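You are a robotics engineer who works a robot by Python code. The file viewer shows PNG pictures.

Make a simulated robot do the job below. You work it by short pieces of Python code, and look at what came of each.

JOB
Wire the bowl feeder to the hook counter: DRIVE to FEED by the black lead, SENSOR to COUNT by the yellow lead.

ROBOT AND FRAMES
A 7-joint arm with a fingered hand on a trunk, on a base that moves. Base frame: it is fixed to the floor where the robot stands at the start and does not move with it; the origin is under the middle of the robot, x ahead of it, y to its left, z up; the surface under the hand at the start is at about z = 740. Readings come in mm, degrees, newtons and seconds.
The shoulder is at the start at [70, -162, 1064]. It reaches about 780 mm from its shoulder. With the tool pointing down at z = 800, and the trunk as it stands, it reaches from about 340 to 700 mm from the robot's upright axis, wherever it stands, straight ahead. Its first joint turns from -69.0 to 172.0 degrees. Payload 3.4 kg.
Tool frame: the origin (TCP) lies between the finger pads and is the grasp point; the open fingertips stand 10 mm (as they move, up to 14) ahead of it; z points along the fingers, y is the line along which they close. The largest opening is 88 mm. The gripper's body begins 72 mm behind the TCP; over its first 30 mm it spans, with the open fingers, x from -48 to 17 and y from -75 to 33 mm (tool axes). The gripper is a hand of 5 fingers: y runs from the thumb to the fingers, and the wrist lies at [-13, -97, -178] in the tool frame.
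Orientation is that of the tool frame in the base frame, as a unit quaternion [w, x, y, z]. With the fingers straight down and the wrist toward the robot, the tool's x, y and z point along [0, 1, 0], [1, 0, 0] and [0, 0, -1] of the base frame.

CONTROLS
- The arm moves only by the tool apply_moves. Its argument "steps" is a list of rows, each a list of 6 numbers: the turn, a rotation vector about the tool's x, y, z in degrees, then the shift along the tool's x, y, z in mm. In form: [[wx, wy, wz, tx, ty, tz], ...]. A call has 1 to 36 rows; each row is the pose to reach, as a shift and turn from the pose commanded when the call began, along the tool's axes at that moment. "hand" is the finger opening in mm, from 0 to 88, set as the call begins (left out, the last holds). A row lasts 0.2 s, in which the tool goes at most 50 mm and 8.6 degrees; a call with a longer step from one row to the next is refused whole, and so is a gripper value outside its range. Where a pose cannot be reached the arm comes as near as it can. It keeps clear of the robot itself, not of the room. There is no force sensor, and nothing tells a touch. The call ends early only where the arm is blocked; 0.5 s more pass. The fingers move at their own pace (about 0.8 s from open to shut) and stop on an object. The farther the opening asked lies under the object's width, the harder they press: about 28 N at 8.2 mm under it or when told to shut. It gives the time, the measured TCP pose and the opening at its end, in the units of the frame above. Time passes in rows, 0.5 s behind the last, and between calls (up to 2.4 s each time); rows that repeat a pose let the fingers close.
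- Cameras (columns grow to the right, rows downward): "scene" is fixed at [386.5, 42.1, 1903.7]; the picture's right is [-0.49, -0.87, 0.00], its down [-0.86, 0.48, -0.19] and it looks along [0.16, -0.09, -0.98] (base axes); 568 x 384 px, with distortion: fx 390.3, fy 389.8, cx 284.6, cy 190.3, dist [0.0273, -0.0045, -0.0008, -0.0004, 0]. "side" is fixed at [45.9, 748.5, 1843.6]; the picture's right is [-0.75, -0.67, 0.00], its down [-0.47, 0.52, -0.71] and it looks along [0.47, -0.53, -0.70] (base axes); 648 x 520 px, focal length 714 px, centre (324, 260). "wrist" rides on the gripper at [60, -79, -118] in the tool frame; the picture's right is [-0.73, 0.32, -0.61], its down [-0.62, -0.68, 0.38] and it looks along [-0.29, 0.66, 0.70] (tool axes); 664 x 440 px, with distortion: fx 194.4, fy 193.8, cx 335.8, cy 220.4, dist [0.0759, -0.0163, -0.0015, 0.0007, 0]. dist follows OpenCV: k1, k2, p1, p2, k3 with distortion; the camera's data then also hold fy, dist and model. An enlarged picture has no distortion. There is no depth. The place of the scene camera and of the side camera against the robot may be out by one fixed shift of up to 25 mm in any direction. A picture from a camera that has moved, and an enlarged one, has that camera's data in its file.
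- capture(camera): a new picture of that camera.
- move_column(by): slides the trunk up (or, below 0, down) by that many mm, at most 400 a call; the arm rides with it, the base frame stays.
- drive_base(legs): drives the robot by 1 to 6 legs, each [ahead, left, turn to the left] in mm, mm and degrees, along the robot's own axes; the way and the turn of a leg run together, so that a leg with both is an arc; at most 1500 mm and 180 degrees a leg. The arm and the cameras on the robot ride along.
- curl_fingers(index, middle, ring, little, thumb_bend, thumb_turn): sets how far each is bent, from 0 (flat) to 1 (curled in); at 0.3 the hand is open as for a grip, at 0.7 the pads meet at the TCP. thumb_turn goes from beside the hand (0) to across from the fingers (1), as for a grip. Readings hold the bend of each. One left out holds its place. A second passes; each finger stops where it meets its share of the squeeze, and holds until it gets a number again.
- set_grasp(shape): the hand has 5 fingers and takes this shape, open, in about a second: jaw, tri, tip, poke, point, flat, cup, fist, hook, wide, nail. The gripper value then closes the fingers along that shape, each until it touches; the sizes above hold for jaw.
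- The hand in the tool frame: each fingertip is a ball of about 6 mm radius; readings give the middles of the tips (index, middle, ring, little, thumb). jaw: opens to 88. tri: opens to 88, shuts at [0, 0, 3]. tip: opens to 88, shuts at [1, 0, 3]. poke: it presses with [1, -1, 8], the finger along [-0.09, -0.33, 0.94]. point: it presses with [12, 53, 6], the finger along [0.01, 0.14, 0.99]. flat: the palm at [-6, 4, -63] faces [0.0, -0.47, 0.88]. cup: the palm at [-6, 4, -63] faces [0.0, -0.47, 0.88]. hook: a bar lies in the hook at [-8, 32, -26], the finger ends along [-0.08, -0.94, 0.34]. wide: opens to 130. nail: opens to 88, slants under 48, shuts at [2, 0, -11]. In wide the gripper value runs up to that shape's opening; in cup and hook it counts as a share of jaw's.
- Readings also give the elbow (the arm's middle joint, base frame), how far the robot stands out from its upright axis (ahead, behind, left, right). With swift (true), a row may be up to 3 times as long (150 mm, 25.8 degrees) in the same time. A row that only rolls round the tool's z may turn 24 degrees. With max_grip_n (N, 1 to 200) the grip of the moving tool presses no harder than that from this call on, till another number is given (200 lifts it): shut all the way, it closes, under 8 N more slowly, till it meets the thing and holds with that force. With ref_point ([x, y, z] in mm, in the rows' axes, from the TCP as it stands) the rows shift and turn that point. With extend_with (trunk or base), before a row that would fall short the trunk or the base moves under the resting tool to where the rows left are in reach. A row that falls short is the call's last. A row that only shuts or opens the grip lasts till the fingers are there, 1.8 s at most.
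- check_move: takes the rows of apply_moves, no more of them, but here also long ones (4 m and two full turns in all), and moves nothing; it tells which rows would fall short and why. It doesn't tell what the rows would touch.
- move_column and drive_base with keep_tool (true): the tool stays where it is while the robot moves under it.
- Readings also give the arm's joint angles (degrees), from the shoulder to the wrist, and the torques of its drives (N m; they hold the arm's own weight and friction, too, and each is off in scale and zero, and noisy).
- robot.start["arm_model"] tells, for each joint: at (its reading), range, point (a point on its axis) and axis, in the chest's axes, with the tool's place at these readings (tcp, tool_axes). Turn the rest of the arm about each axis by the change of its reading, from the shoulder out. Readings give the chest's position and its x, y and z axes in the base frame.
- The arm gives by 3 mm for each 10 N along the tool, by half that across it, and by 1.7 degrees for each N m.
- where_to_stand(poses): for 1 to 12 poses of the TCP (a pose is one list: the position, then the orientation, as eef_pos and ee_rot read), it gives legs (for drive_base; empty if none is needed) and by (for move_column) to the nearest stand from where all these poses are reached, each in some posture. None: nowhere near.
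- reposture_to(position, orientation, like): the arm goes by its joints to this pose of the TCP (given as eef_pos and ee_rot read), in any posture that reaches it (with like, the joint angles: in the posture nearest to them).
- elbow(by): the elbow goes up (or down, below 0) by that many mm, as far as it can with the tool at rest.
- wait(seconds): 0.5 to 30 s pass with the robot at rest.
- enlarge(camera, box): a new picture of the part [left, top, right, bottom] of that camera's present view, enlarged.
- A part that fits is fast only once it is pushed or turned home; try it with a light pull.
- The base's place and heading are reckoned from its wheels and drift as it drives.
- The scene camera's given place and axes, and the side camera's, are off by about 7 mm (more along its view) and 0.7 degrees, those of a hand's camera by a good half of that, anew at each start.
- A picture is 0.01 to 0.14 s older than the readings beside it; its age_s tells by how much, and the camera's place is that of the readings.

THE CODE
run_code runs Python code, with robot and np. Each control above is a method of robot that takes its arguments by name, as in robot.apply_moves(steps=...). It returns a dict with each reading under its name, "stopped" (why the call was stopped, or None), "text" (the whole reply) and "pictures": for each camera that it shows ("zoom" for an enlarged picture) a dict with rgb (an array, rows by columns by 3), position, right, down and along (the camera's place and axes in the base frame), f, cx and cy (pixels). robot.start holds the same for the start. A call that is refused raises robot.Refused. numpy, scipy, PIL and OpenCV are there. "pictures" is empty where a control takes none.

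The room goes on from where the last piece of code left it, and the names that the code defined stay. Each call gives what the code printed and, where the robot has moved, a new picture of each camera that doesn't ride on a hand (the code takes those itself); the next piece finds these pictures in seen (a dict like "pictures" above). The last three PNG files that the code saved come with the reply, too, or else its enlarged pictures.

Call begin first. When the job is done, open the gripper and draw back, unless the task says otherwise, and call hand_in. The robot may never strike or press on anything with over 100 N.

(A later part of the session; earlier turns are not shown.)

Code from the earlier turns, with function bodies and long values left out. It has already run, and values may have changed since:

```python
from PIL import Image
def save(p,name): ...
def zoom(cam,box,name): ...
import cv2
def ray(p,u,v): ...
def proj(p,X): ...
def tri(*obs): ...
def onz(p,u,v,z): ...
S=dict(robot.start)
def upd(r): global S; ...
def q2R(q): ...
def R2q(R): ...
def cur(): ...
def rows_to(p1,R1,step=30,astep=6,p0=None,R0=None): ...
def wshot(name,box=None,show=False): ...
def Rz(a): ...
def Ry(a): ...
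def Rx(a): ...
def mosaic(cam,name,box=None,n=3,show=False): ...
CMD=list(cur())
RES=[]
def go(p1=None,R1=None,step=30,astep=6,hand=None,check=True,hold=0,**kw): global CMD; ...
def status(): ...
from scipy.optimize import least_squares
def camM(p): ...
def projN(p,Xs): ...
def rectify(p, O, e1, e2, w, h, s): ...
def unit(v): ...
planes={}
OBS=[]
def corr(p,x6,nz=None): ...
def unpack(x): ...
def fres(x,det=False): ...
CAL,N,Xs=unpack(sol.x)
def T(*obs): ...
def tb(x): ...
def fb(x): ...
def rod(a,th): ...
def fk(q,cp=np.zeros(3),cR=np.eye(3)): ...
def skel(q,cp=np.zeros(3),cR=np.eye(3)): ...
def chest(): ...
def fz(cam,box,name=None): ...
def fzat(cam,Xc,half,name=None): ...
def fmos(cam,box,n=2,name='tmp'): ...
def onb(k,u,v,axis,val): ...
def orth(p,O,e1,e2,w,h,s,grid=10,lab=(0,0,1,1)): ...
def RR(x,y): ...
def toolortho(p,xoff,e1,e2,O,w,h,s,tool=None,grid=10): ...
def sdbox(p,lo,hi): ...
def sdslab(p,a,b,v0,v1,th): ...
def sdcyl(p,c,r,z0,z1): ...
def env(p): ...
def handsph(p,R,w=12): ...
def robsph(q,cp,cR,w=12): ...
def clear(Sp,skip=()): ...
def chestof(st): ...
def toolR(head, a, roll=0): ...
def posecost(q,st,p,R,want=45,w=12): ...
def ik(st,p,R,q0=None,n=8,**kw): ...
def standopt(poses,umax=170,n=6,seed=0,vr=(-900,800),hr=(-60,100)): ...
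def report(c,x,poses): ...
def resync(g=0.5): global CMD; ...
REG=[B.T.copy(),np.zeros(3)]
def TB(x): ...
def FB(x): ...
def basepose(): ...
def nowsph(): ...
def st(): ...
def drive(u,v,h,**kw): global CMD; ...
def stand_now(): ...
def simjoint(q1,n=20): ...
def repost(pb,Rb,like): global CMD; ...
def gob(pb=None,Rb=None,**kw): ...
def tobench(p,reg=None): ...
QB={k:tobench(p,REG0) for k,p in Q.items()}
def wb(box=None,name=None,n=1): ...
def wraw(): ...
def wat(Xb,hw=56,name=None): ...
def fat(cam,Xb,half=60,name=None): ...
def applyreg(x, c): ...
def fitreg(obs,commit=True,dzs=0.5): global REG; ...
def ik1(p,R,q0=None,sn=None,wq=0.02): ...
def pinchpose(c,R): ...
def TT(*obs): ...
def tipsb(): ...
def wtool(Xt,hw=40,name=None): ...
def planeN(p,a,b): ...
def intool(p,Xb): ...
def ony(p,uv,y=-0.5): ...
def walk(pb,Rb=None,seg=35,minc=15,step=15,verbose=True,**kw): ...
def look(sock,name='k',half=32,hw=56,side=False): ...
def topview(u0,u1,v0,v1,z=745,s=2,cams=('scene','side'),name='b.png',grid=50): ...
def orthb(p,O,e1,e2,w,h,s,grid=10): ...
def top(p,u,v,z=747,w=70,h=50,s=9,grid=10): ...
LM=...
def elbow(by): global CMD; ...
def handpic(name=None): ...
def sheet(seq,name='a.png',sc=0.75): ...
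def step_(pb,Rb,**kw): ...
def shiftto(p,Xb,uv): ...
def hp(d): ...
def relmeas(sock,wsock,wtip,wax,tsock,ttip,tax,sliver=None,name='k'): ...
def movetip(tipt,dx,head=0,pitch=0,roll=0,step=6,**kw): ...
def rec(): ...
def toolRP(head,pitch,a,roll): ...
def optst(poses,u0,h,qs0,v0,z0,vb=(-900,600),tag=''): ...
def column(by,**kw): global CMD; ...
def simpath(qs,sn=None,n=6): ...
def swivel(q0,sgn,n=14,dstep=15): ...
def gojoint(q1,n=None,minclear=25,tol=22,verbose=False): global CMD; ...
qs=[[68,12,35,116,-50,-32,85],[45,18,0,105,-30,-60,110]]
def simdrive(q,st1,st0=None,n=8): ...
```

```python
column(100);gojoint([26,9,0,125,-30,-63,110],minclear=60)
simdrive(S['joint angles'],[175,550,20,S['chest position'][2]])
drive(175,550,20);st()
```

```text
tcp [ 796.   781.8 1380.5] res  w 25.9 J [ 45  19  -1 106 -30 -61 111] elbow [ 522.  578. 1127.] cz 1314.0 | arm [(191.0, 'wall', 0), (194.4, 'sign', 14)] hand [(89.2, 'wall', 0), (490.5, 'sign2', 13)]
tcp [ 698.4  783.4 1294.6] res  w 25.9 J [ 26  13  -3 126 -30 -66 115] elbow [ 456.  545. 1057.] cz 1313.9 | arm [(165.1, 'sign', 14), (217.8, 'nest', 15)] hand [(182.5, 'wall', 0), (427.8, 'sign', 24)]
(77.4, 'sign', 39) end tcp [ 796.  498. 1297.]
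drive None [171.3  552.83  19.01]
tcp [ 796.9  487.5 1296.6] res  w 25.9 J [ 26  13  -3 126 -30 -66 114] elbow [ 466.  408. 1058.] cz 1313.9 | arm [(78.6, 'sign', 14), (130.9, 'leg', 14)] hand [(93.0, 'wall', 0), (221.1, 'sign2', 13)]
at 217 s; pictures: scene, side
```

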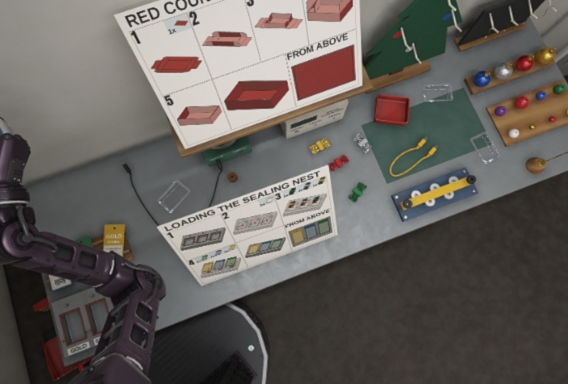

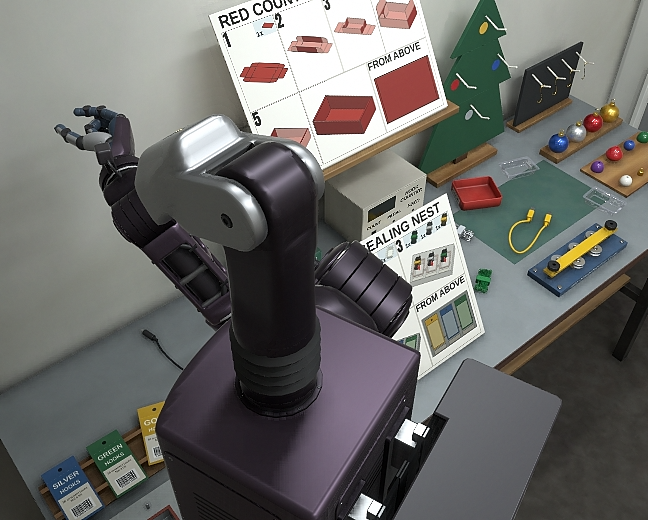

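```python
sn=stand_now()
for p_,R_,cz in(([800,480,1050],toolRP(12,25,25,0),1313),([820,465,900],toolRP(14,5,25,0),1313),([835,460,820],toolR(14,25,0),1260),([853,452,749],toolR(14,25,0),1220),([853,452,749],toolR(14,25,0),1180)):
    print(p_,cz,ik1(np.array(p_,float),R_,q0=np.array([30,5,5,70,-35,-60,112.]),sn=np.r_[sn[:3],cz])[1])
```

```text
[800, 480, 1050] 1313 q [ 22 -12  12 103 -50 -70  95] err 0.1 elbow [ 402.  525. 1043.] wrist [ 639.  545. 1155.] arm [(157.7, 'wall', 2), (171.9, 'sign', 10)] hand [(93.7, 'wall', 0), (165.9, 'sign', 13)]
[820, 465, 900] 1313 q [ 27  -4  13  69 -47 -67 101] err 0.0 elbow [ 441.  492. 1052.] wrist [ 700.  535. 1048.] arm [(93.8, 'wall', 2), (126.6, 'sign', 10)] hand [(74.1, 'wall', 0), (149.9, 'table', 17)]
[835, 460, 820] 1260 q [ 33   1   7  54 -43 -67 106] err 0.0 elbow [ 475.  476. 1017.] wrist [728. 533. 976.] arm [(66.9, 'wall', 2), (88.1, 'sign', 14)] hand [(59.4, 'wall', 0), (69.8, 'table', 0)]
[853, 452, 749] 1220 q [ 41   5   0  32 -41 -58 118] err 0.2 elbow [ 510.  469. 1008.] wrist [745. 525. 905.] arm [(49.2, 'wall', 2), (60.3, 'sign', 14)] hand [(-1.1, 'table', 0), (41.5, 'wall', 0)]
[853, 452, 749] 1180 q [ 37   5   3  49 -38 -67 108] err 0.0 elbow [494. 465. 952.] wrist [746. 525. 905.] arm [(48.9, 'wall', 2), (49.8, 'sign', 14)] hand [(-1.2, 'table', 0), (41.4, 'wall', 0)]
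at 217 s; pictures: none, as the robot has not moved
```

```python
walk([790,490,1150],toolRP(12,45,25,0),seg=70,step=25);walk([795,480,1030],toolRP(12,22,25,0),seg=70,step=25);walk([810,465,900],toolRP(14,5,25,0),seg=70,step=25)
p=wb([230,140,450,340],'L4',2);im=p['rgb'].copy()
q=fat('scene',[853,452,747],45,'pt')
Image.fromarray(top(q,853,452,747,60,70,8)).save('b.png')
LM.update(b2tip=[876,458,747],b2tail=[831,447,747],fback=[897,219,741],ftop=[767,219,814],dplug=[731,184,781.5],foot=[633.5,349,745])
for k,x in LM.items():
    c,_=projN(p,x);cv2.circle(im,tuple(int(v) for v in c),3,(255,0,0),1);print(k,np.round(c),end=';')
Image.fromarray(im).save('a.png')
```

```text
tcp [ 790.4  488.5 1150.9] res [ 0.2 -1.5  0.9  0.1 -0.1 -0.2] w 25.9 J [ 20  -1  -4 116 -49 -76 111] elbow [ 415.  470. 1032.] cz 1312.6 | arm [(129.2, 'sign', 14), (185.5, 'leg', 14)] hand [(103.2, 'wall', 0), (200.0, 'sign', 13)]
tcp [ 794.9  479.9 1030.8] res [-0.1 -0.1  0.8  0.3 -0.1  0.2] w 25.9 J [ 19  -2   1 102 -44 -81 104] elbow [ 412.  472. 1031.] cz 1312.6 | arm [(132.3, 'sign', 14), (157.0, 'wall', 2)] hand [(98.4, 'wall', 0), (157.2, 'sign', 13)]
tcp [809.8 463.7 899.6] res [-0.3 -1.3 -0.4 -0.2 -0.2 -0.1] w 25.9 J [ 24   1   3  74 -41 -73 106] elbow [ 437.  464. 1042.] cz 1312.5 | arm [(103.9, 'wall', 2), (110.3, 'sign', 11)] hand [(82.7, 'wall', 0), (148.8, 'table', 17)]
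DRIVE [874. 264.];SENSOR [908. 199.];ptip [892. 382.];ptail [916. 449.];grom [953. 330.];fcorner [817. 357.];foot [1045.  743.];b2tip [327. 589.];b2tail [448. 639.];fback [600. 239.];ftop [887. 252.];dplug [943. 299.];
at 225 s; pictures: scene, side, b.png, a.png
```

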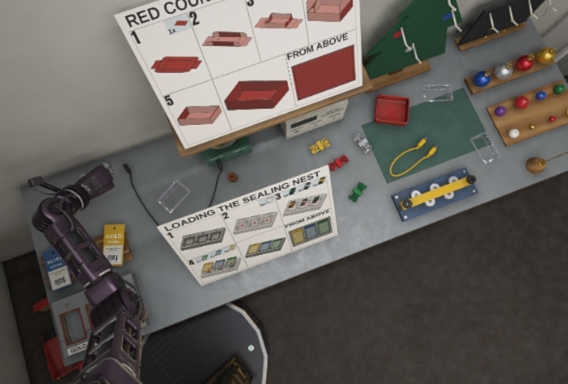

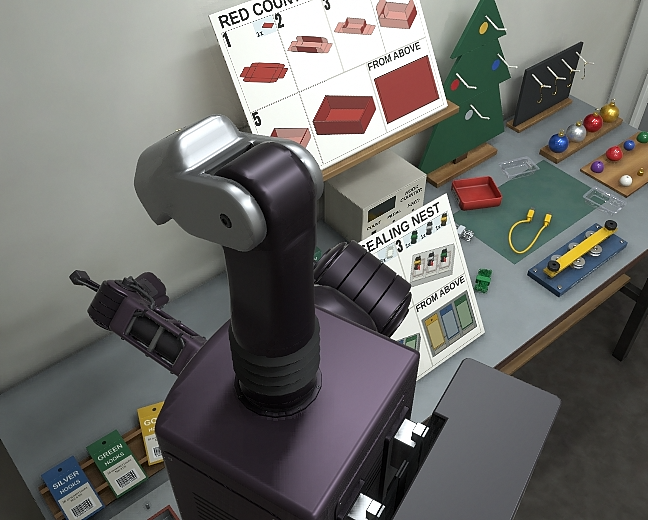

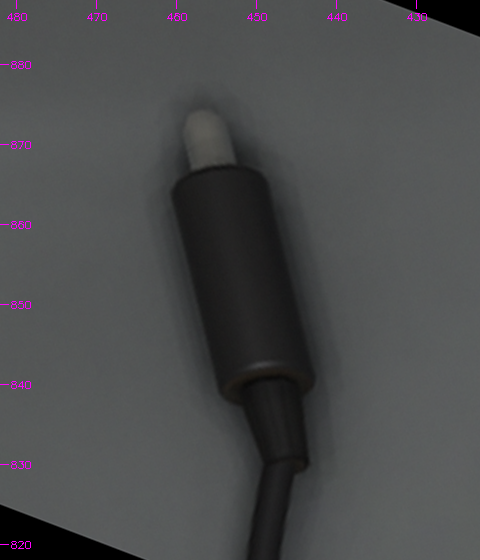

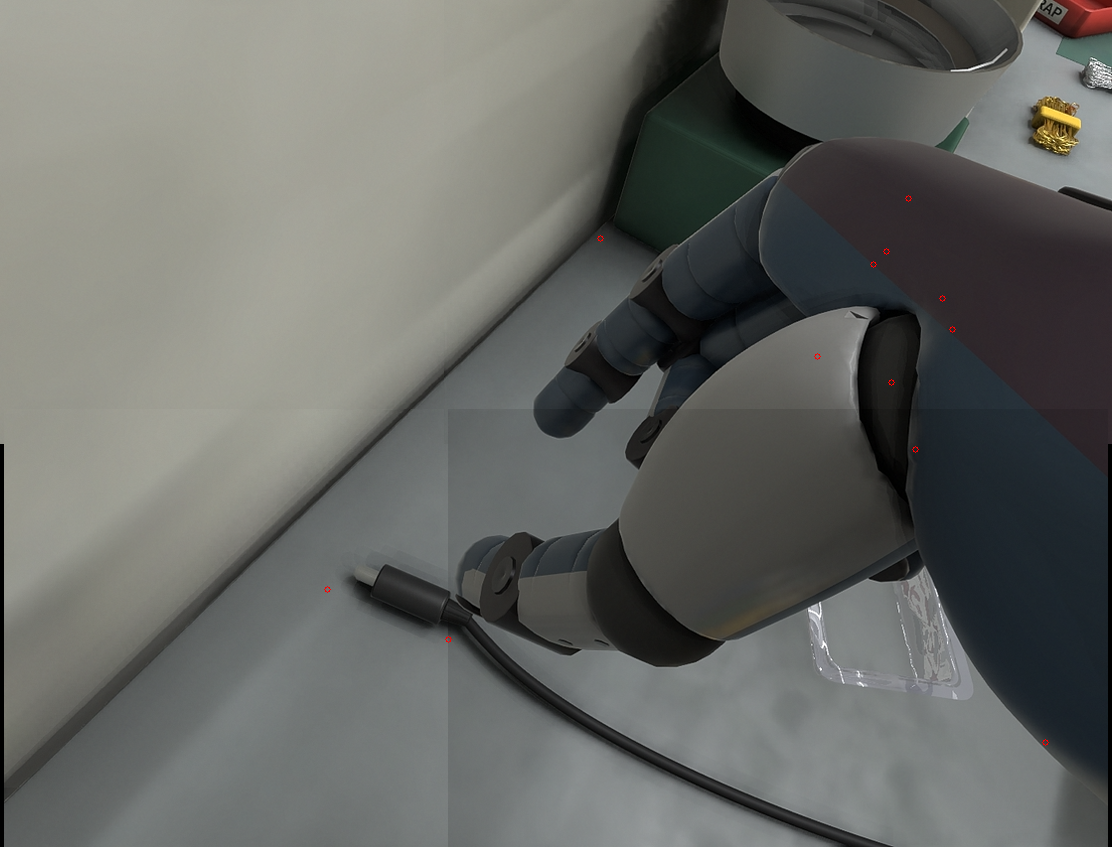

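```python
p=QB['L4']
gb=TT(('m3',808,872),('m2',751,763))[0];print('gold band',gb)
G=fitreg([(p,[874.5,457,747],(354,571)),(p,[829.8,446,747],(470,619)),(p,[897,219,741],(613,221)),(p,gb,(1055,116))]);print(basepose());st()
column(-70)
Rg=toolR(14,25,0);cg=np.array([852.4,451.6,747.])
walk(pinchpose(cg+[-8,0,50],Rg),Rg)
a1=wat(cg,56,'b1')
walk(pinchpose(cg+[0,0,18],Rg),Rg)
a2=wat(cg,56,'b2')
ims=[]
for p in(a1,a2):
    im=p['rgb'].copy()
    for x in([874.5,457,747],[829.8,446,747]):
        c,_=projN(p,x);cv2.circle(im,tuple(int(v) for v in c),3,(255,0,0),1)
    ims.append(im[:438,:660])
Image.fromarray(np.hstack(ims)).save('a.png')
```

```text
gold band [ 700.67 -123.01  761.84]
reg [ 2.06 15.97  0.16 -0.51] res mm [ -0.3   0.    0.6  -0.4  -3.5   4.9   1.4 -10.8   0.3]
[173.36 568.8   18.5 ]
tcp [811.1 473.9 899.8] res [-0.3 -1.3 -0.4 -0.2 -0.2 -0.1] w 25.9 J [ 24   1   3  74 -41 -73 106] elbow [ 438.  478. 1042.] cz 1312.5 | arm [(101.9, 'wall', 2), (121.6, 'sign', 14)] hand [(81.6, 'wall', 0), (149.0, 'table', 17)]
tcp [810.  475.3 830.4] res [-0.3 -1.3 -0.4 -0.2 -0.2 -0.1] w 25.9 J [ 24   1   2  74 -40 -74 106] elbow [439. 476. 972.] cz 1243.0 | arm [(94.4, 'sign', 14), (102.1, 'wall', 2)] hand [(80.8, 'table', 17), (81.7, 'wall', 0)]
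tcp [840.7 451.1 799.1] res [-2.1  0.8 -0.2 -0.2  0.   0.1] w 25.9 J [ 32   5   4  54 -38 -67 107] elbow [481. 470. 999.] cz 1243.0 | arm [(60.2, 'wall', 2), (73.4, 'sign', 14)] hand [(48.8, 'table', 17), (50.5, 'wall', 0)]
tcp [852.3 450.5 766.2] res [ 1.4 -0.2 -1.1 -0.1  0.  -0. ] w 25.9 J [ 38   6   2  36 -42 -58 116] elbow [ 505.  474. 1019.] cz 1243.0 | arm [(50.6, 'wall', 2), (70.6, 'sign', 14)] hand [(16.6, 'table', 17), (41.3, 'wall', 0)]
at 229 s; pictures: scene, side, a.png
```

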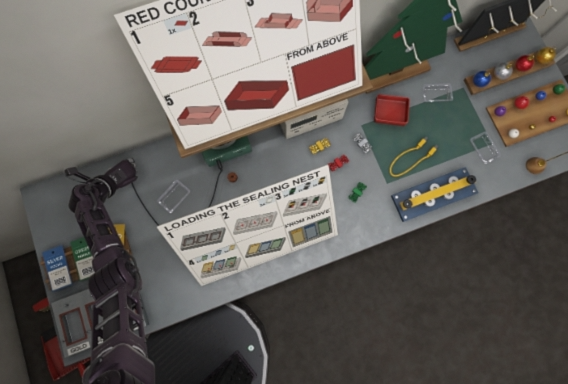

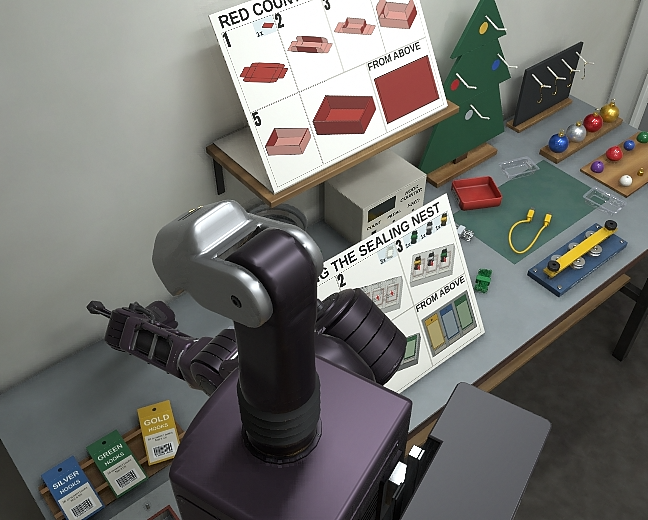

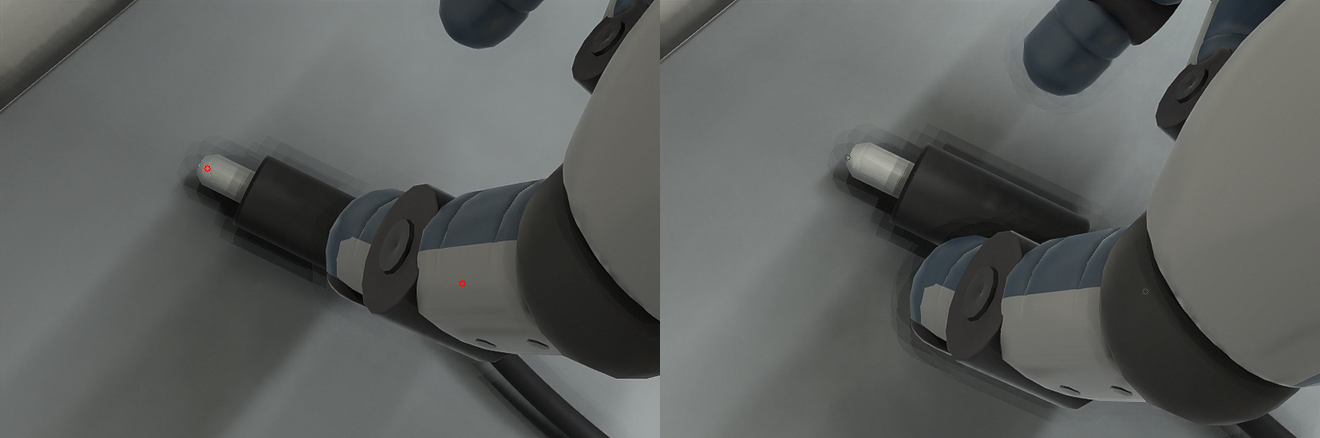

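```python
column(-25,keep_tool=True)
Rg=toolR(14,29,0);cg=np.array([852.3,451.5,746.8])
gob(pinchpose(cg+[0,0,5],Rg),Rg,step=6);resync(.4);gob(pinchpose(cg,Rg),Rg,step=6);st();print(tipsb()[[0,4]],tipsb()[[0,4]].mean(0))
seq=[(S['time'],S['gripper_width'],handpic('g0'))];print(onz(QB['g0'],*projN(QB['g0'],[874.5,457,747])[0],747),projN(QB['g0'],[874.5,457,747])[0]*.75)
go(hand=0,max_grip_n=11,hold=4,check=False);seq.append((S['time'],S['gripper_width'],handpic('t0')))
gob(TB(CMD[0])+[-2,0,15],step=5,check=False);seq.append((S['time'],S['gripper_width'],handpic('t1')));st()
sheet(seq)
```

```text
tcp [852.4 451.  766.1] res [ 1.4 -0.2 -1.1 -0.1  0.  -0. ] w 25.9 J [ 36   6   3  46 -39 -63 110] elbow [495. 471. 987.] cz 1220.0 | arm [(50.2, 'wall', 2), (63.5, 'sign', 14)] hand [(17.1, 'table', 17), (41.1, 'wall', 0)]
tcp [849.9 448.6 751.4] res [-0.9 -1.7  2.4  0.2 -0.1  0.1] w 25.9 J [ 34   6   2  45 -41 -58 116] elbow [487. 468. 980.] cz 1218.4 | arm [(62.1, 'wall', 2), (63.3, 'sign', 14)] hand [(0.8, 'table', 0), (42.5, 'wall', 0)]
[[856.41 430.14 748.76]
 [848.32 467.19 749.22]] [852.37 448.66 748.99]
[874.49 457.   747.  ] [84.6  99.32]
tcp [849.  450.3 763.9] res [ 0.4 -0.1 -0.1  0.1 -0.   0.1] w 10.3 J [ 32   6   3  51 -40 -61 113] elbow [480. 466. 975.] cz 1220.2 | arm [(63.7, 'wall', 2), (64.3, 'sign', 14)] hand [(15.4, 'table', 0), (46.4, 'wall', 0)]
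at 235 s; pictures: scene, side, a.png
```

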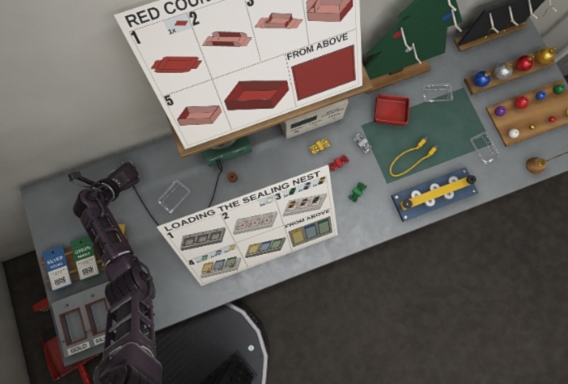

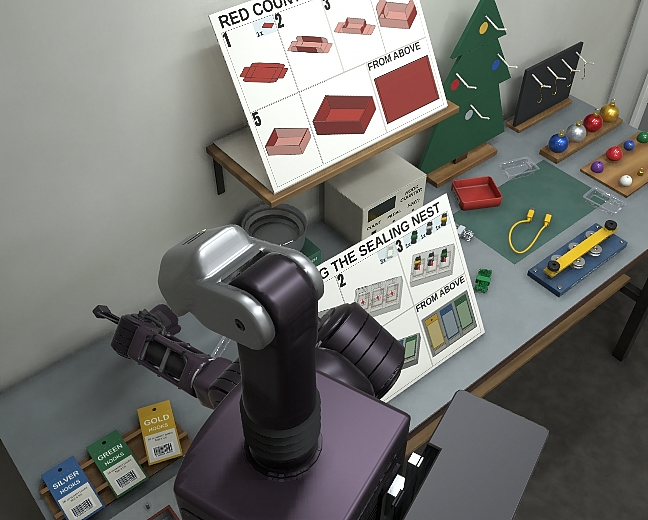

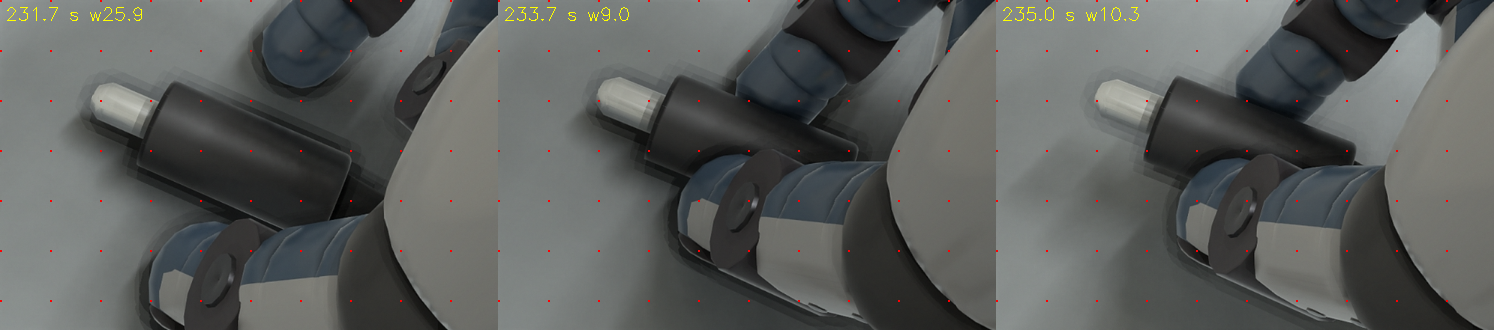

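```python
seq=seq[-1:]
for i in range(5):
    upd(robot.wait(seconds=3.5));seq.append((S['time'],S['gripper_width'],handpic('t%d'%(i+2))));print(S['fingertips'][0],S['fingertips'][4])
    if S['gripper_width']<3:break
sheet(seq)
```

```text
[0.6, 10.1, 2.9] [0.4, -9.9, 2.2]
[0.6, 10.1, 2.9] [0.4, -9.9, 2.2]
[0.6, 10.1, 2.9] [0.4, -9.9, 2.2]
[0.6, 10.1, 2.9] [0.4, -9.9, 2.2]
[0.6, 10.1, 2.9] [0.4, -9.9, 2.2]
at 252 s; pictures: scene, side, a.png
```

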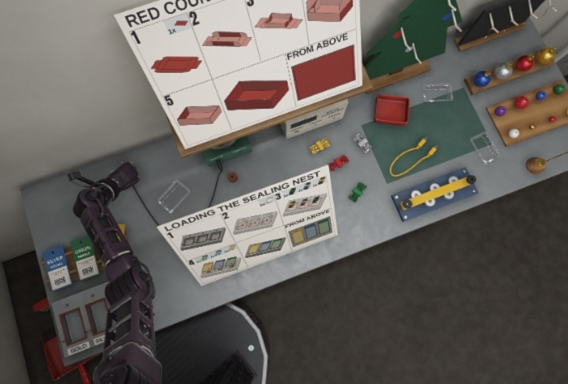

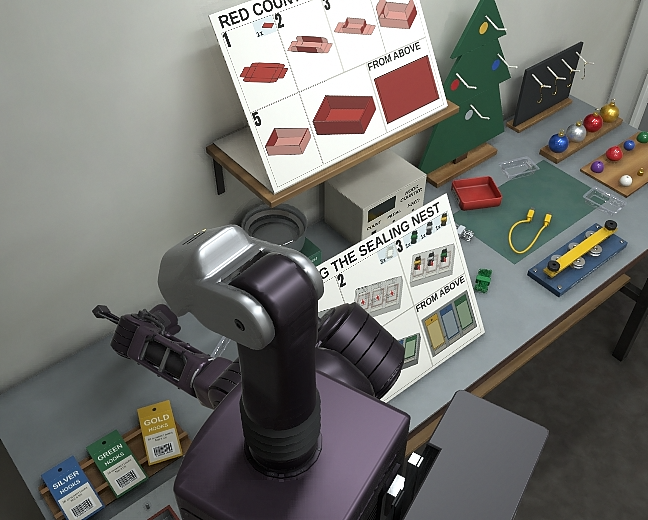

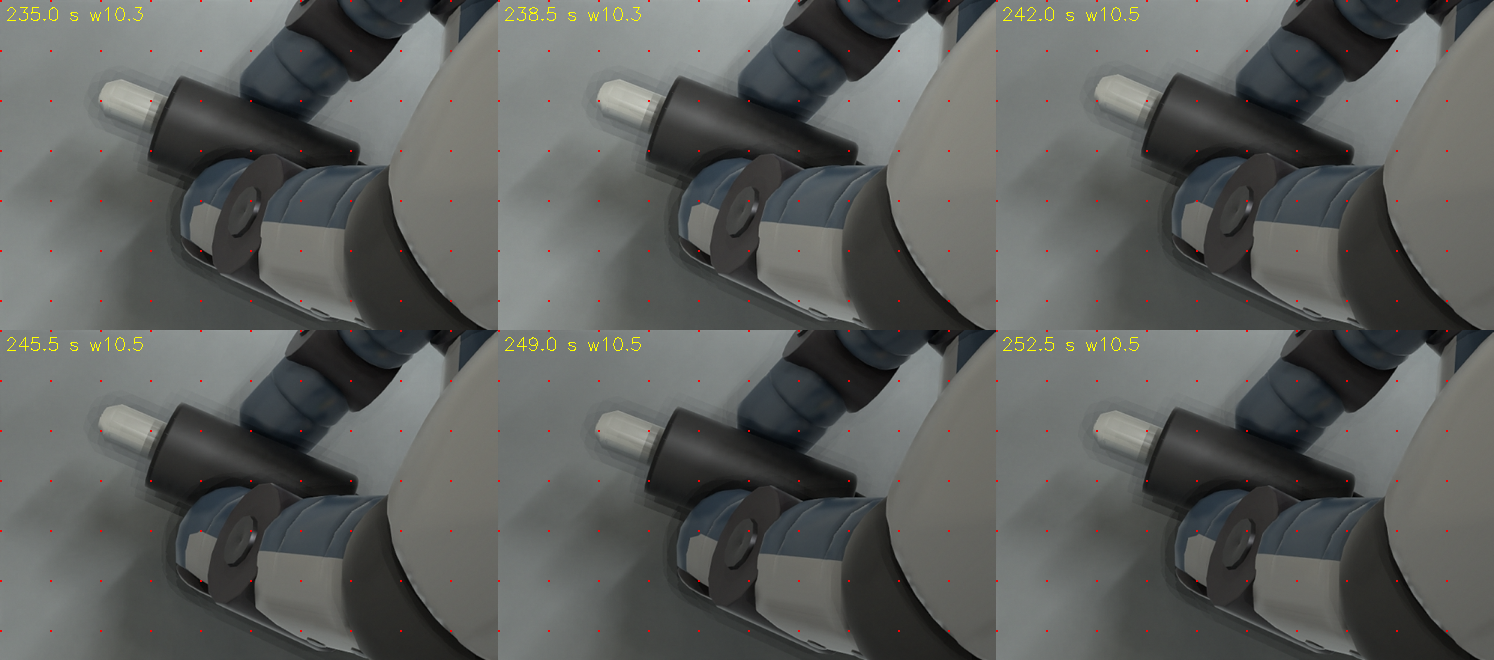

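```python
seq=[]
def hs():
    seq.append((S['time'],S['gripper_width'],handpic()))
    if S['gripper_width']<3: sheet(seq);raise RuntimeError('lost')
walk([805,462,830],toolRP(12,6,29,0),seg=60);hs()
column(70)
b=basepose();drive(b[0]-70,b[1],b[2]);st();hs()
column(90);hs()
sheet(seq)
topview(540,900,130,600,s=1.7,cams=('scene',))
```

```text
tcp [804.4 461.9 830. ] res [-0.6 -0.  -0.  -0.1  0.2 -0. ] w 10.1 J [ 20   1   4  83 -40 -74 106] elbow [421. 469. 939.] cz 1219.2 | arm [(88.8, 'sign', 14), (108.0, 'nest', 15)] hand [(81.0, 'table', 17), (87.9, 'blister', 8)]
tcp [804.8 462.1 899.1] res [-0.6 -0.  -0.  -0.1  0.2 -0. ] w 10.2 J [ 20   2   3  83 -40 -74 106] elbow [ 421.  468. 1008.] cz 1287.7 | arm [(112.0, 'sign', 11), (119.4, 'wall', 2)] hand [(91.2, 'wall', 0), (149.3, 'table', 17)]
drive None [104.3  564.12  18.5 ]
tcp [734.  461.5 899.2] res  w 10.2 J [ 20   2   3  83 -40 -74 106] elbow [ 350.  466. 1008.] cz 1288.0 | arm [(117.2, 'sign', 0), (179.2, 'nest', 13)] hand [(112.0, 'sign', 22), (137.0, 'cards', 17)]
tcp [733.7 461.  989.8] res  w 8.6 J [ 20   2   3  83 -40 -74 106] elbow [ 350.  467. 1097.] cz 1377.3 | arm [(136.7, 'sign', 0), (190.6, 'wall', 2)] hand [(101.5, 'sign', 13), (161.4, 'wall', 0)]
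at 259 s; pictures: scene, side, a.png, b.png
```

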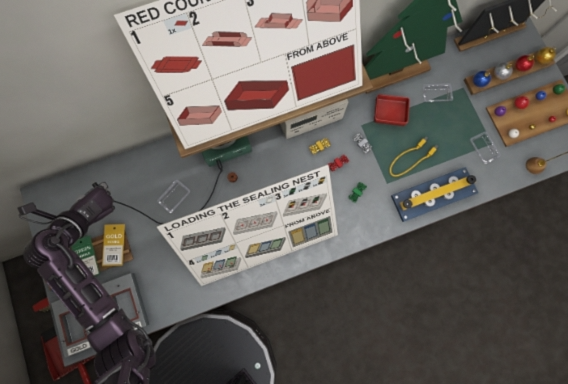

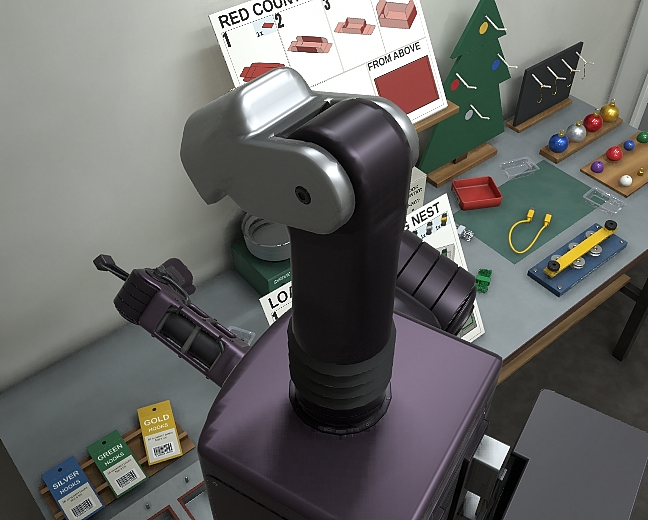

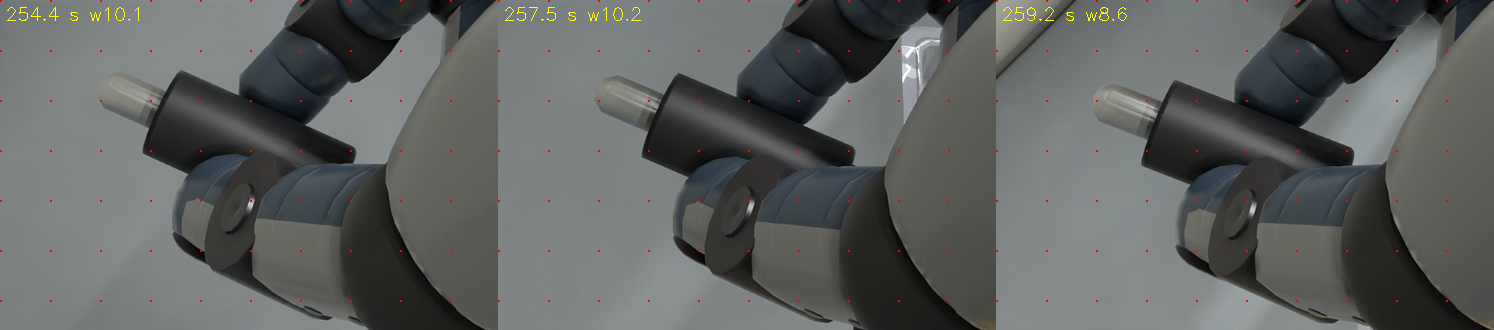

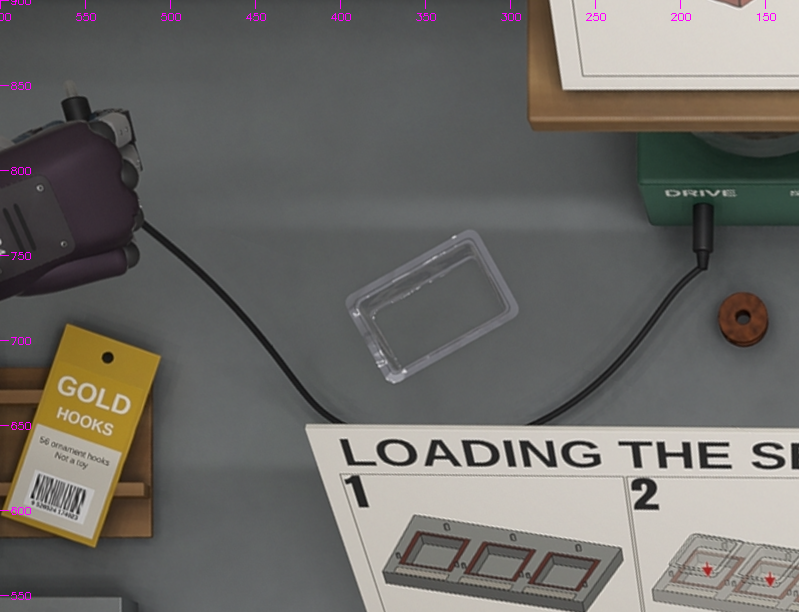

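```python
sn=stand_now();q=np.array(S['joint angles'])
plan=[([690,430,1100],(5,25,5),(104,564,1377)),([670,350,1170],(0,38,10),(104,564,1377)),([670,260,1200],(0,40,20),(104,564,1377)),([670,60,1190],(0,40,20),(104,364,1377)),([670,-90,1110],(0,35,25),(104,214,1300)),
([675,-180,1010],(0,25,40),(104,130,1250)),([690,-200,900],(0,12,55),(104,130,1200)),([715,-190,800],(0,0,60),(104,130,1150)),([752,-185,782],(0,0,60),(104,130,1150))]
for p_,(h,pi,ro),(u0,v0,cz) in plan:
    q,t=ik1(np.array(p_,float),toolRP(h,pi,29,ro),q0=q,sn=np.array([u0,v0,18.5,cz]));print(p_,t)
```

```text
[690, 430, 1100] q [ 13 -11  16 114 -43 -69  97] err 0.1 elbow [ 293.  510. 1085.] wrist [ 529.  500. 1201.] arm [(158.1, 'sign', 0), (241.1, 'shelf', 0)] hand [(109.8, 'sign', 13), (165.3, 'shelf', 5)]
[670, 350, 1170] q [ 11  -7  29 128 -27 -67  91] err 0.0 elbow [ 293.  482. 1080.] wrist [ 492.  419. 1239.] arm [(174.0, 'sign', 0), (222.1, 'shelf', 0)] hand [(135.6, 'sign2', 1), (136.1, 'shelf', 0)]
[670, 260, 1200] q [-23  54  25 125   7 -68 149] err 0.0 elbow [ 260.  177. 1208.] wrist [ 484.  300. 1270.] arm [(200.4, 'sign2', 0), (200.5, 'sign', 0)] hand [(92.0, 'sign2', 0), (122.1, 'shelf', 0)]
[670, 60, 1190] q [-23  53  24 125   5 -67 150] err 0.0 elbow [ 258.  -20. 1204.] wrist [ 484.  100. 1261.] arm [(188.8, 'sign2', 0), (190.8, 'sign', 0)] hand [(83.0, 'sign2', 0), (112.0, 'shelf', 0)]
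[670, -90, 1110] q [-25  56  28 123  17 -66 147] err 0.0 elbow [ 260. -180. 1142.] wrist [ 489.  -65. 1199.] arm [(124.2, 'sign', 0), (147.6, 'shelf', 0)] hand [(39.7, 'shelf', 0), (42.1, 'sign2', 0)]
[675, -180, 1010] q [-27  57  30 110  43 -55 134] err 0.0 elbow [ 260. -270. 1102.] wrist [ 512. -202. 1129.] arm [(106.8, 'shelf', 0), (113.5, 'sign2', 0)] hand [(46.2, 'shelf', 17), (65.8, 'sign2', 18)]
[690, -200, 900] q [-11  56  22  85  70 -60 108] err 0.0 elbow [ 298. -251. 1036.] wrist [ 561. -267. 1041.] arm [(47.2, 'shelf', 2), (73.3, 'sign2', 2)] hand [(100.6, 'shelf', 23), (113.5, 'tree', 2)]
[715, -190, 800] q [ 12  56   3  62  75 -67 102] err 0.0 elbow [ 361. -223.  986.] wrist [ 618. -271.  959.] arm [(63.3, 'tree', 2), (87.0, 'counter', 2)] hand [(25.7, 'silver', 5), (38.8, 'red', 8)]
[752, -185, 782] q [ 28  50  -4  44  70 -66  92] err 0.3 elbow [ 409. -186.  989.] wrist [ 654. -266.  941.] arm [(31.5, 'tree', 2), (51.0, 'counter', 0)] hand [(19.4, 'silver', 8), (22.4, 'table', 5)]
at 259 s; pictures: none, as the robot has not moved
```

```python
seq=[]
walk([690,430,1095],toolRP(5,25,29,5),seg=70,step=20);hs()
walk([675,350,1165],toolRP(0,38,29,12),seg=70,step=20);hs()
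sheet(seq)
q=fmos('scene',[20,90,270,270],2);save(q,'b.png')
```

```text
tcp [ 688.5  429.7 1095.7] res [-1.5 -0.1  0.7 -0.2 -0.2  0.2] w 7.9 J [  9   0   7 114 -40 -76 108] elbow [ 295.  456. 1078.] cz 1377.6 | arm [(154.3, 'sign', 0), (241.5, 'shelf', 0)] hand [(104.9, 'sign', 13), (165.6, 'shelf', 5)]
tcp [ 674.1  350.5 1166.6] res [-0.8  0.6  1.6 -0.2  0.2  0.2] w 7.9 J [  5   7  20 128 -24 -74 107] elbow [ 286.  406. 1078.] cz 1379.8 | arm [(172.9, 'sign', 0), (219.0, 'shelf', 0)] hand [(133.8, 'sign2', 1), (133.9, 'shelf', 5)]
at 265 s; pictures: scene, side, a.png, b.png
```

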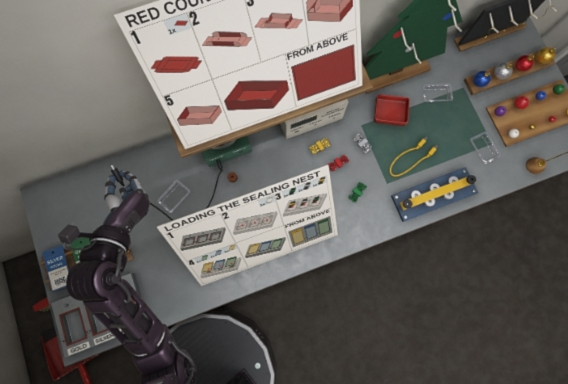

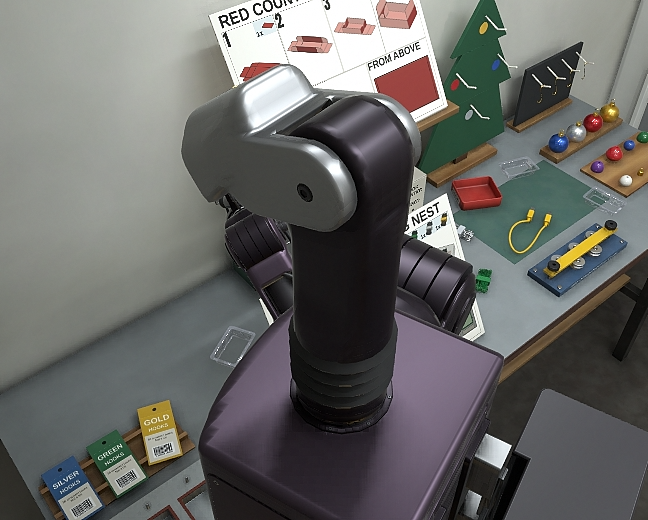

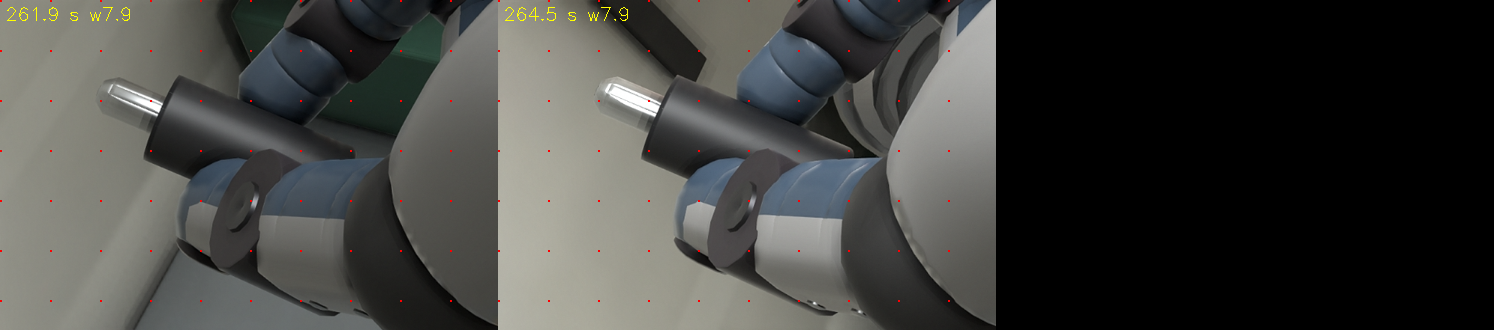

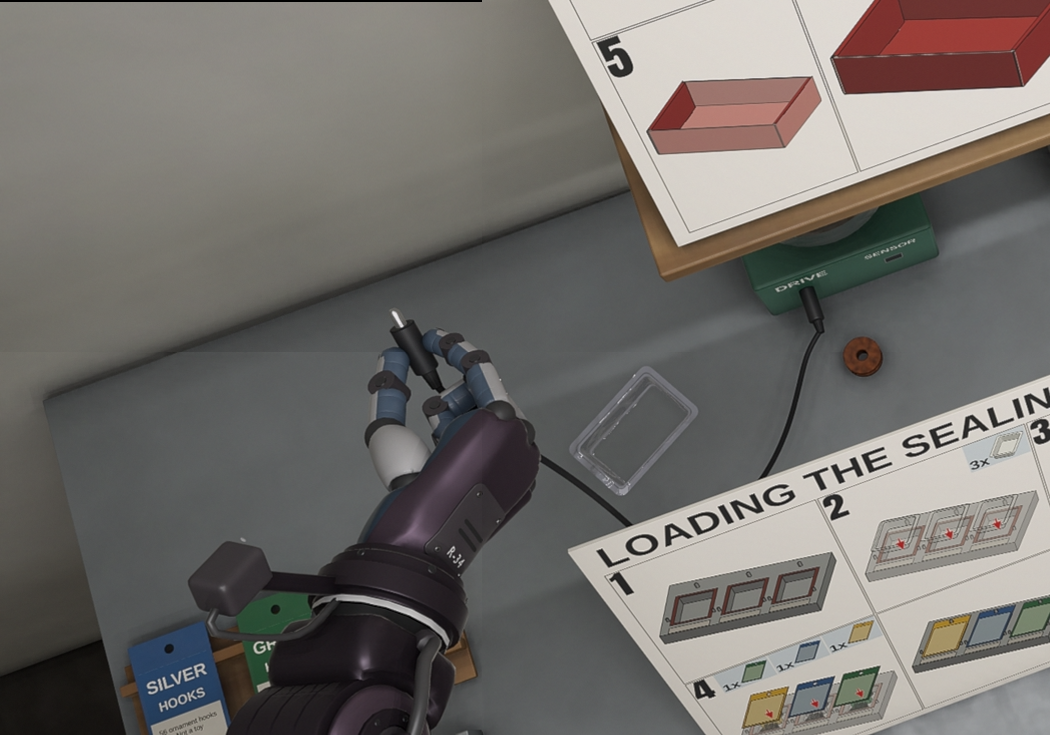

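```python
seq=[]
walk([700,285,1205],toolRP(0,42,29,18),seg=70,step=20);hs()
b=basepose();drive(b[0],b[1]-110,b[2]);st();hs()
q=fmos('scene',[100,70,350,250],2);save(q,'b.png')
sheet(seq)
```

```text
tcp [ 699.7  284.  1202.4] res [-0.4 -1.  -2.6  0.3 -0.   0. ] w 10.5 J [  7  18  31 122  -2 -71 105] elbow [ 314.  348. 1096.] cz 1379.2 | arm [(185.4, 'sign2', 0), (189.6, 'shelf', 0)] hand [(81.8, 'sign2', 0), (117.2, 'shelf', 11)]
drive None [105.97 457.49  18.6 ]
tcp [ 698.2  175.6 1202.1] res  w 10.5 J [  7  18  31 122  -2 -71 105] elbow [ 313.  239. 1095.] cz 1377.9 | arm [(168.8, 'sign2', 0), (178.5, 'shelf', 0)] hand [(64.9, 'sign2', 0), (112.2, 'shelf', 11)]
at 271 s; pictures: scene, side, b.png, a.png
```

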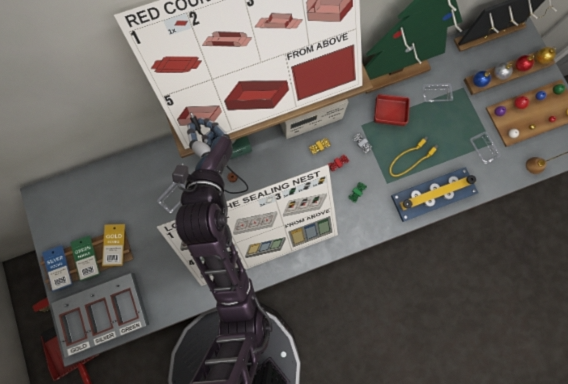

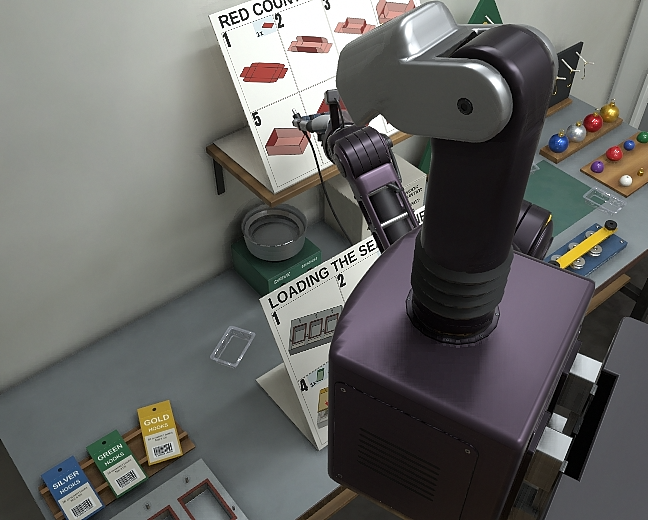

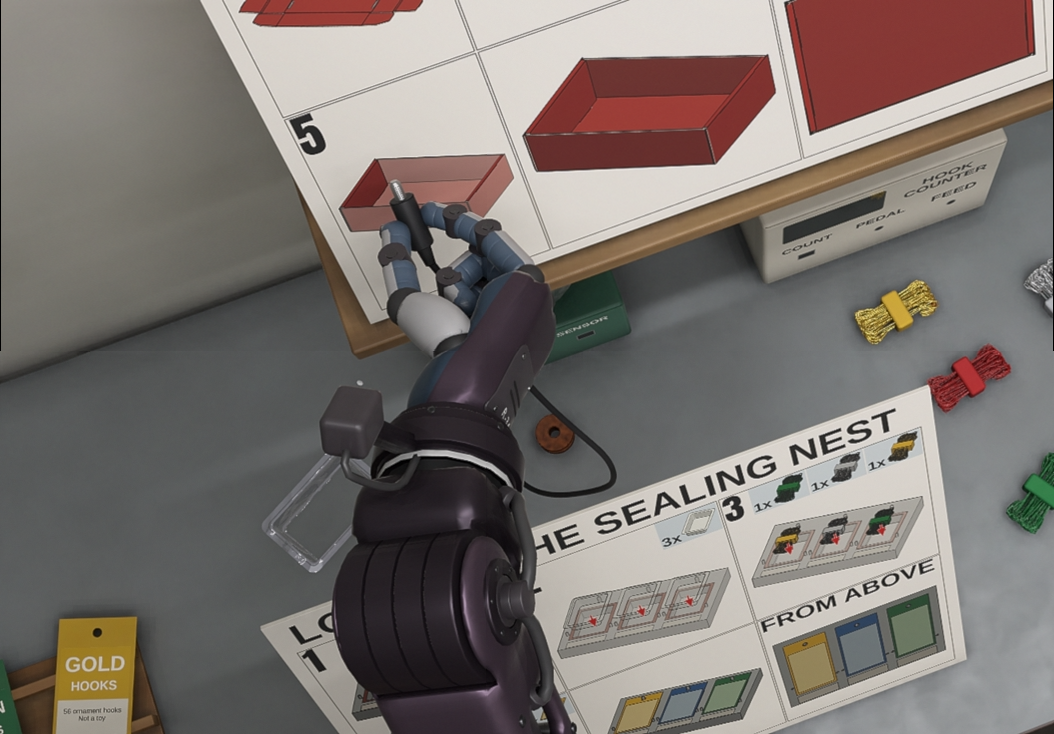

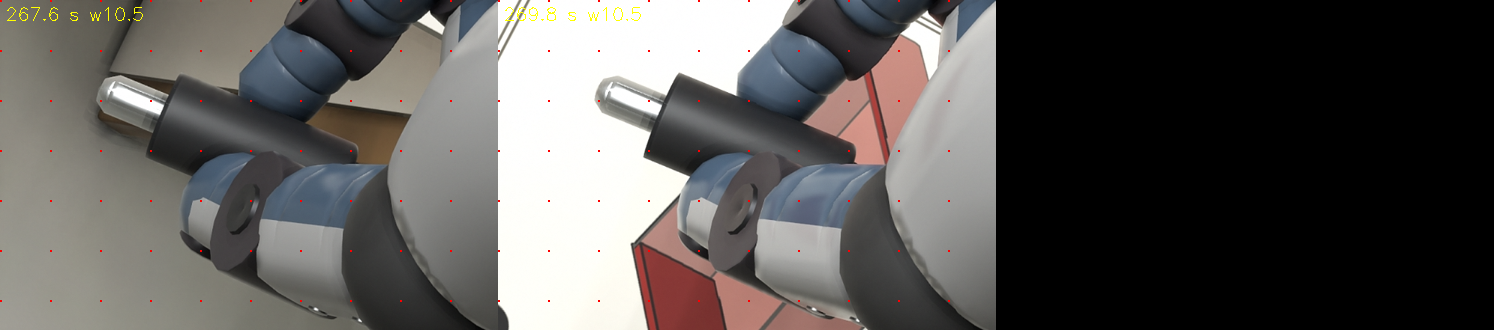

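```python
PL={}
for pn,ref in(('s1','m2'),('s2','m2'),('ctr','m4'),('fdr','m5')):
    pts_=tb(Xs[[i for i,o in enumerate(OBS) if o[2]==pn]]);c=pts_.mean(0);n_=np.linalg.svd(pts_-c)[2][-1]
    if pn in('ctr','fdr'): n_=np.array([1.,0,0]);c[0]=767
    e1=np.array([0,-1.,0]);e1=unit(e1-n_*(e1@n_));e2=np.cross(n_,e1);e2*=-np.sign(e2[2])
    O0,_,_,w,h,s=planes[pn];O=tb(O0);O=O-n_*((O-c)@n_);PL[pn]=(O,e1,e2,w,h,s,ref)
def matchplane(p,pn,pad=25,thr=0.85):
    O,a,b,w,h,s,ref=PL[pn]
    if (p['position']-O)@np.cross(a,b)>-8: return []
    rg=cv2.cvtColor(rectify(QB[ref],O,a,b,w,h,s)[0],cv2.COLOR_RGB2GRAY);rgb_=cv2.GaussianBlur(rg,(0,0),1.0)
    c=[x for x in cv2.goodFeaturesToTrack(rg,90 if pn[0]=='s' else 30,0.03,20)[:,0].astype(int) if 22<x[0]<w*s-22 and 22<x[1]<h*s-22]
    im,H=rectify(p,O-a*pad-b*pad,a,b,w+2*pad,h+2*pad,s);g=cv2.GaussianBlur(cv2.cvtColor(im,cv2.COLOR_RGB2GRAY),(0,0),0.8);found=[]
    for x in c:
        if projN(p,O+a*x[0]/s+b*x[1]/s)[1]<20: continue
        T_=rgb_[x[1]-20:x[1]+21,x[0]-20:x[0]+21];A=g[x[1]-20:x[1]+21+2*pad*s,x[0]-20:x[0]+21+2*pad*s]
        m=cv2.matchTemplate(A,T_,cv2.TM_CCOEFF_NORMED);_,mx,_,(u,vv)=cv2.minMaxLoc(m)
        if mx<thr or u in(0,m.shape[1]-1) or vv in(0,m.shape[0]-1) or A[vv:vv+41,u:u+41].std()<4: continue
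        du=(m[vv,u-1]-m[vv,u+1])/(2*(m[vv,u-1]-2*mx+m[vv,u+1]));dv=(m[vv-1,u]-m[vv+1,u])/(2*(m[vv-1,u]-2*mx+m[vv+1,u]))
        found.append((x,np.array([x[0]+u+du,x[1]+vv+dv])))
    if len(found)<4: return []
    M,inl=cv2.estimateAffine2D(np.array([f[0] for f in found],float),np.array([f[1] for f in found]),ransacReprojThreshold=3)
    out=[]
    for f,k in zip(found,inl[:,0]):
        if k: q=H@np.r_[f[1],1];out.append((p,O+a*f[0][0]/s+b*f[0][1]/s,q[:2]/q[2]))
    return out if len(out)>=4 else []
def fitreg(obs,commit=True,dzs=0.5):
    global REG
    c=np.r_[basepose()[:2],0]
    def f(x):
        G=applyreg(x,c);r=[]
        for p,Xb,uv in obs:
            q=tobench({k:p[k] for k in('position','right','down','along','f','cx','cy')},G);e,z=projN(q,Xb);r.append((e-uv)*z/q['f'])
        return np.r_[np.concatenate(r),x[2]/dzs,x[3]/1.0]
    s=least_squares(f,np.zeros(4),loss='soft_l1');print('reg',s.x,'n',len(obs),'median/max res mm %.2f %.2f'%(np.median(np.abs(s.fun)),np.abs(s.fun).max()))
    G=applyreg(s.x,c)
    if commit: REG=[G[0]@REG[0],G[0]@REG[1]+G[1]]
    return G
def autoreg(pad=25,n=2,commit=True):
    p=wb(None,'reg',n);obs=[]
    for pn in PL:
        o=matchplane(p,pn,pad);print(pn,len(o),end=' ');obs+=o
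    if len(obs)>=6:
        G=fitreg(obs,commit,dzs=0.3)
        if commit: QB['reg']=tobench(p,G)
    return obs
seq=[]
b=basepose();drive(b[0]-10,b[1]-150,b[2]);hs()
o=autoreg();print(basepose());st();save(QB['reg'],'a.png')
```

```text
drive None [ 96.83 304.74  18.7 ]
s1 0 s2 45 ctr 0 fdr 8 reg [  3.36 -17.24  -0.87   1.25] n 53 median/max res mm 0.22 2.89
[100.19 287.5   19.95]
tcp [ 698.7   20.2 1202.8] res  w 8.3 J [  7  18  31 122  -2 -71 105] elbow [ 311.   77. 1094.] cz 1377.9 | arm [(169.9, 'sign2', 0), (178.9, 'shelf', 0)] hand [(65.4, 'sign2', 0), (111.8, 'shelf', 11)]
at 274 s; pictures: scene, side, a.png
```

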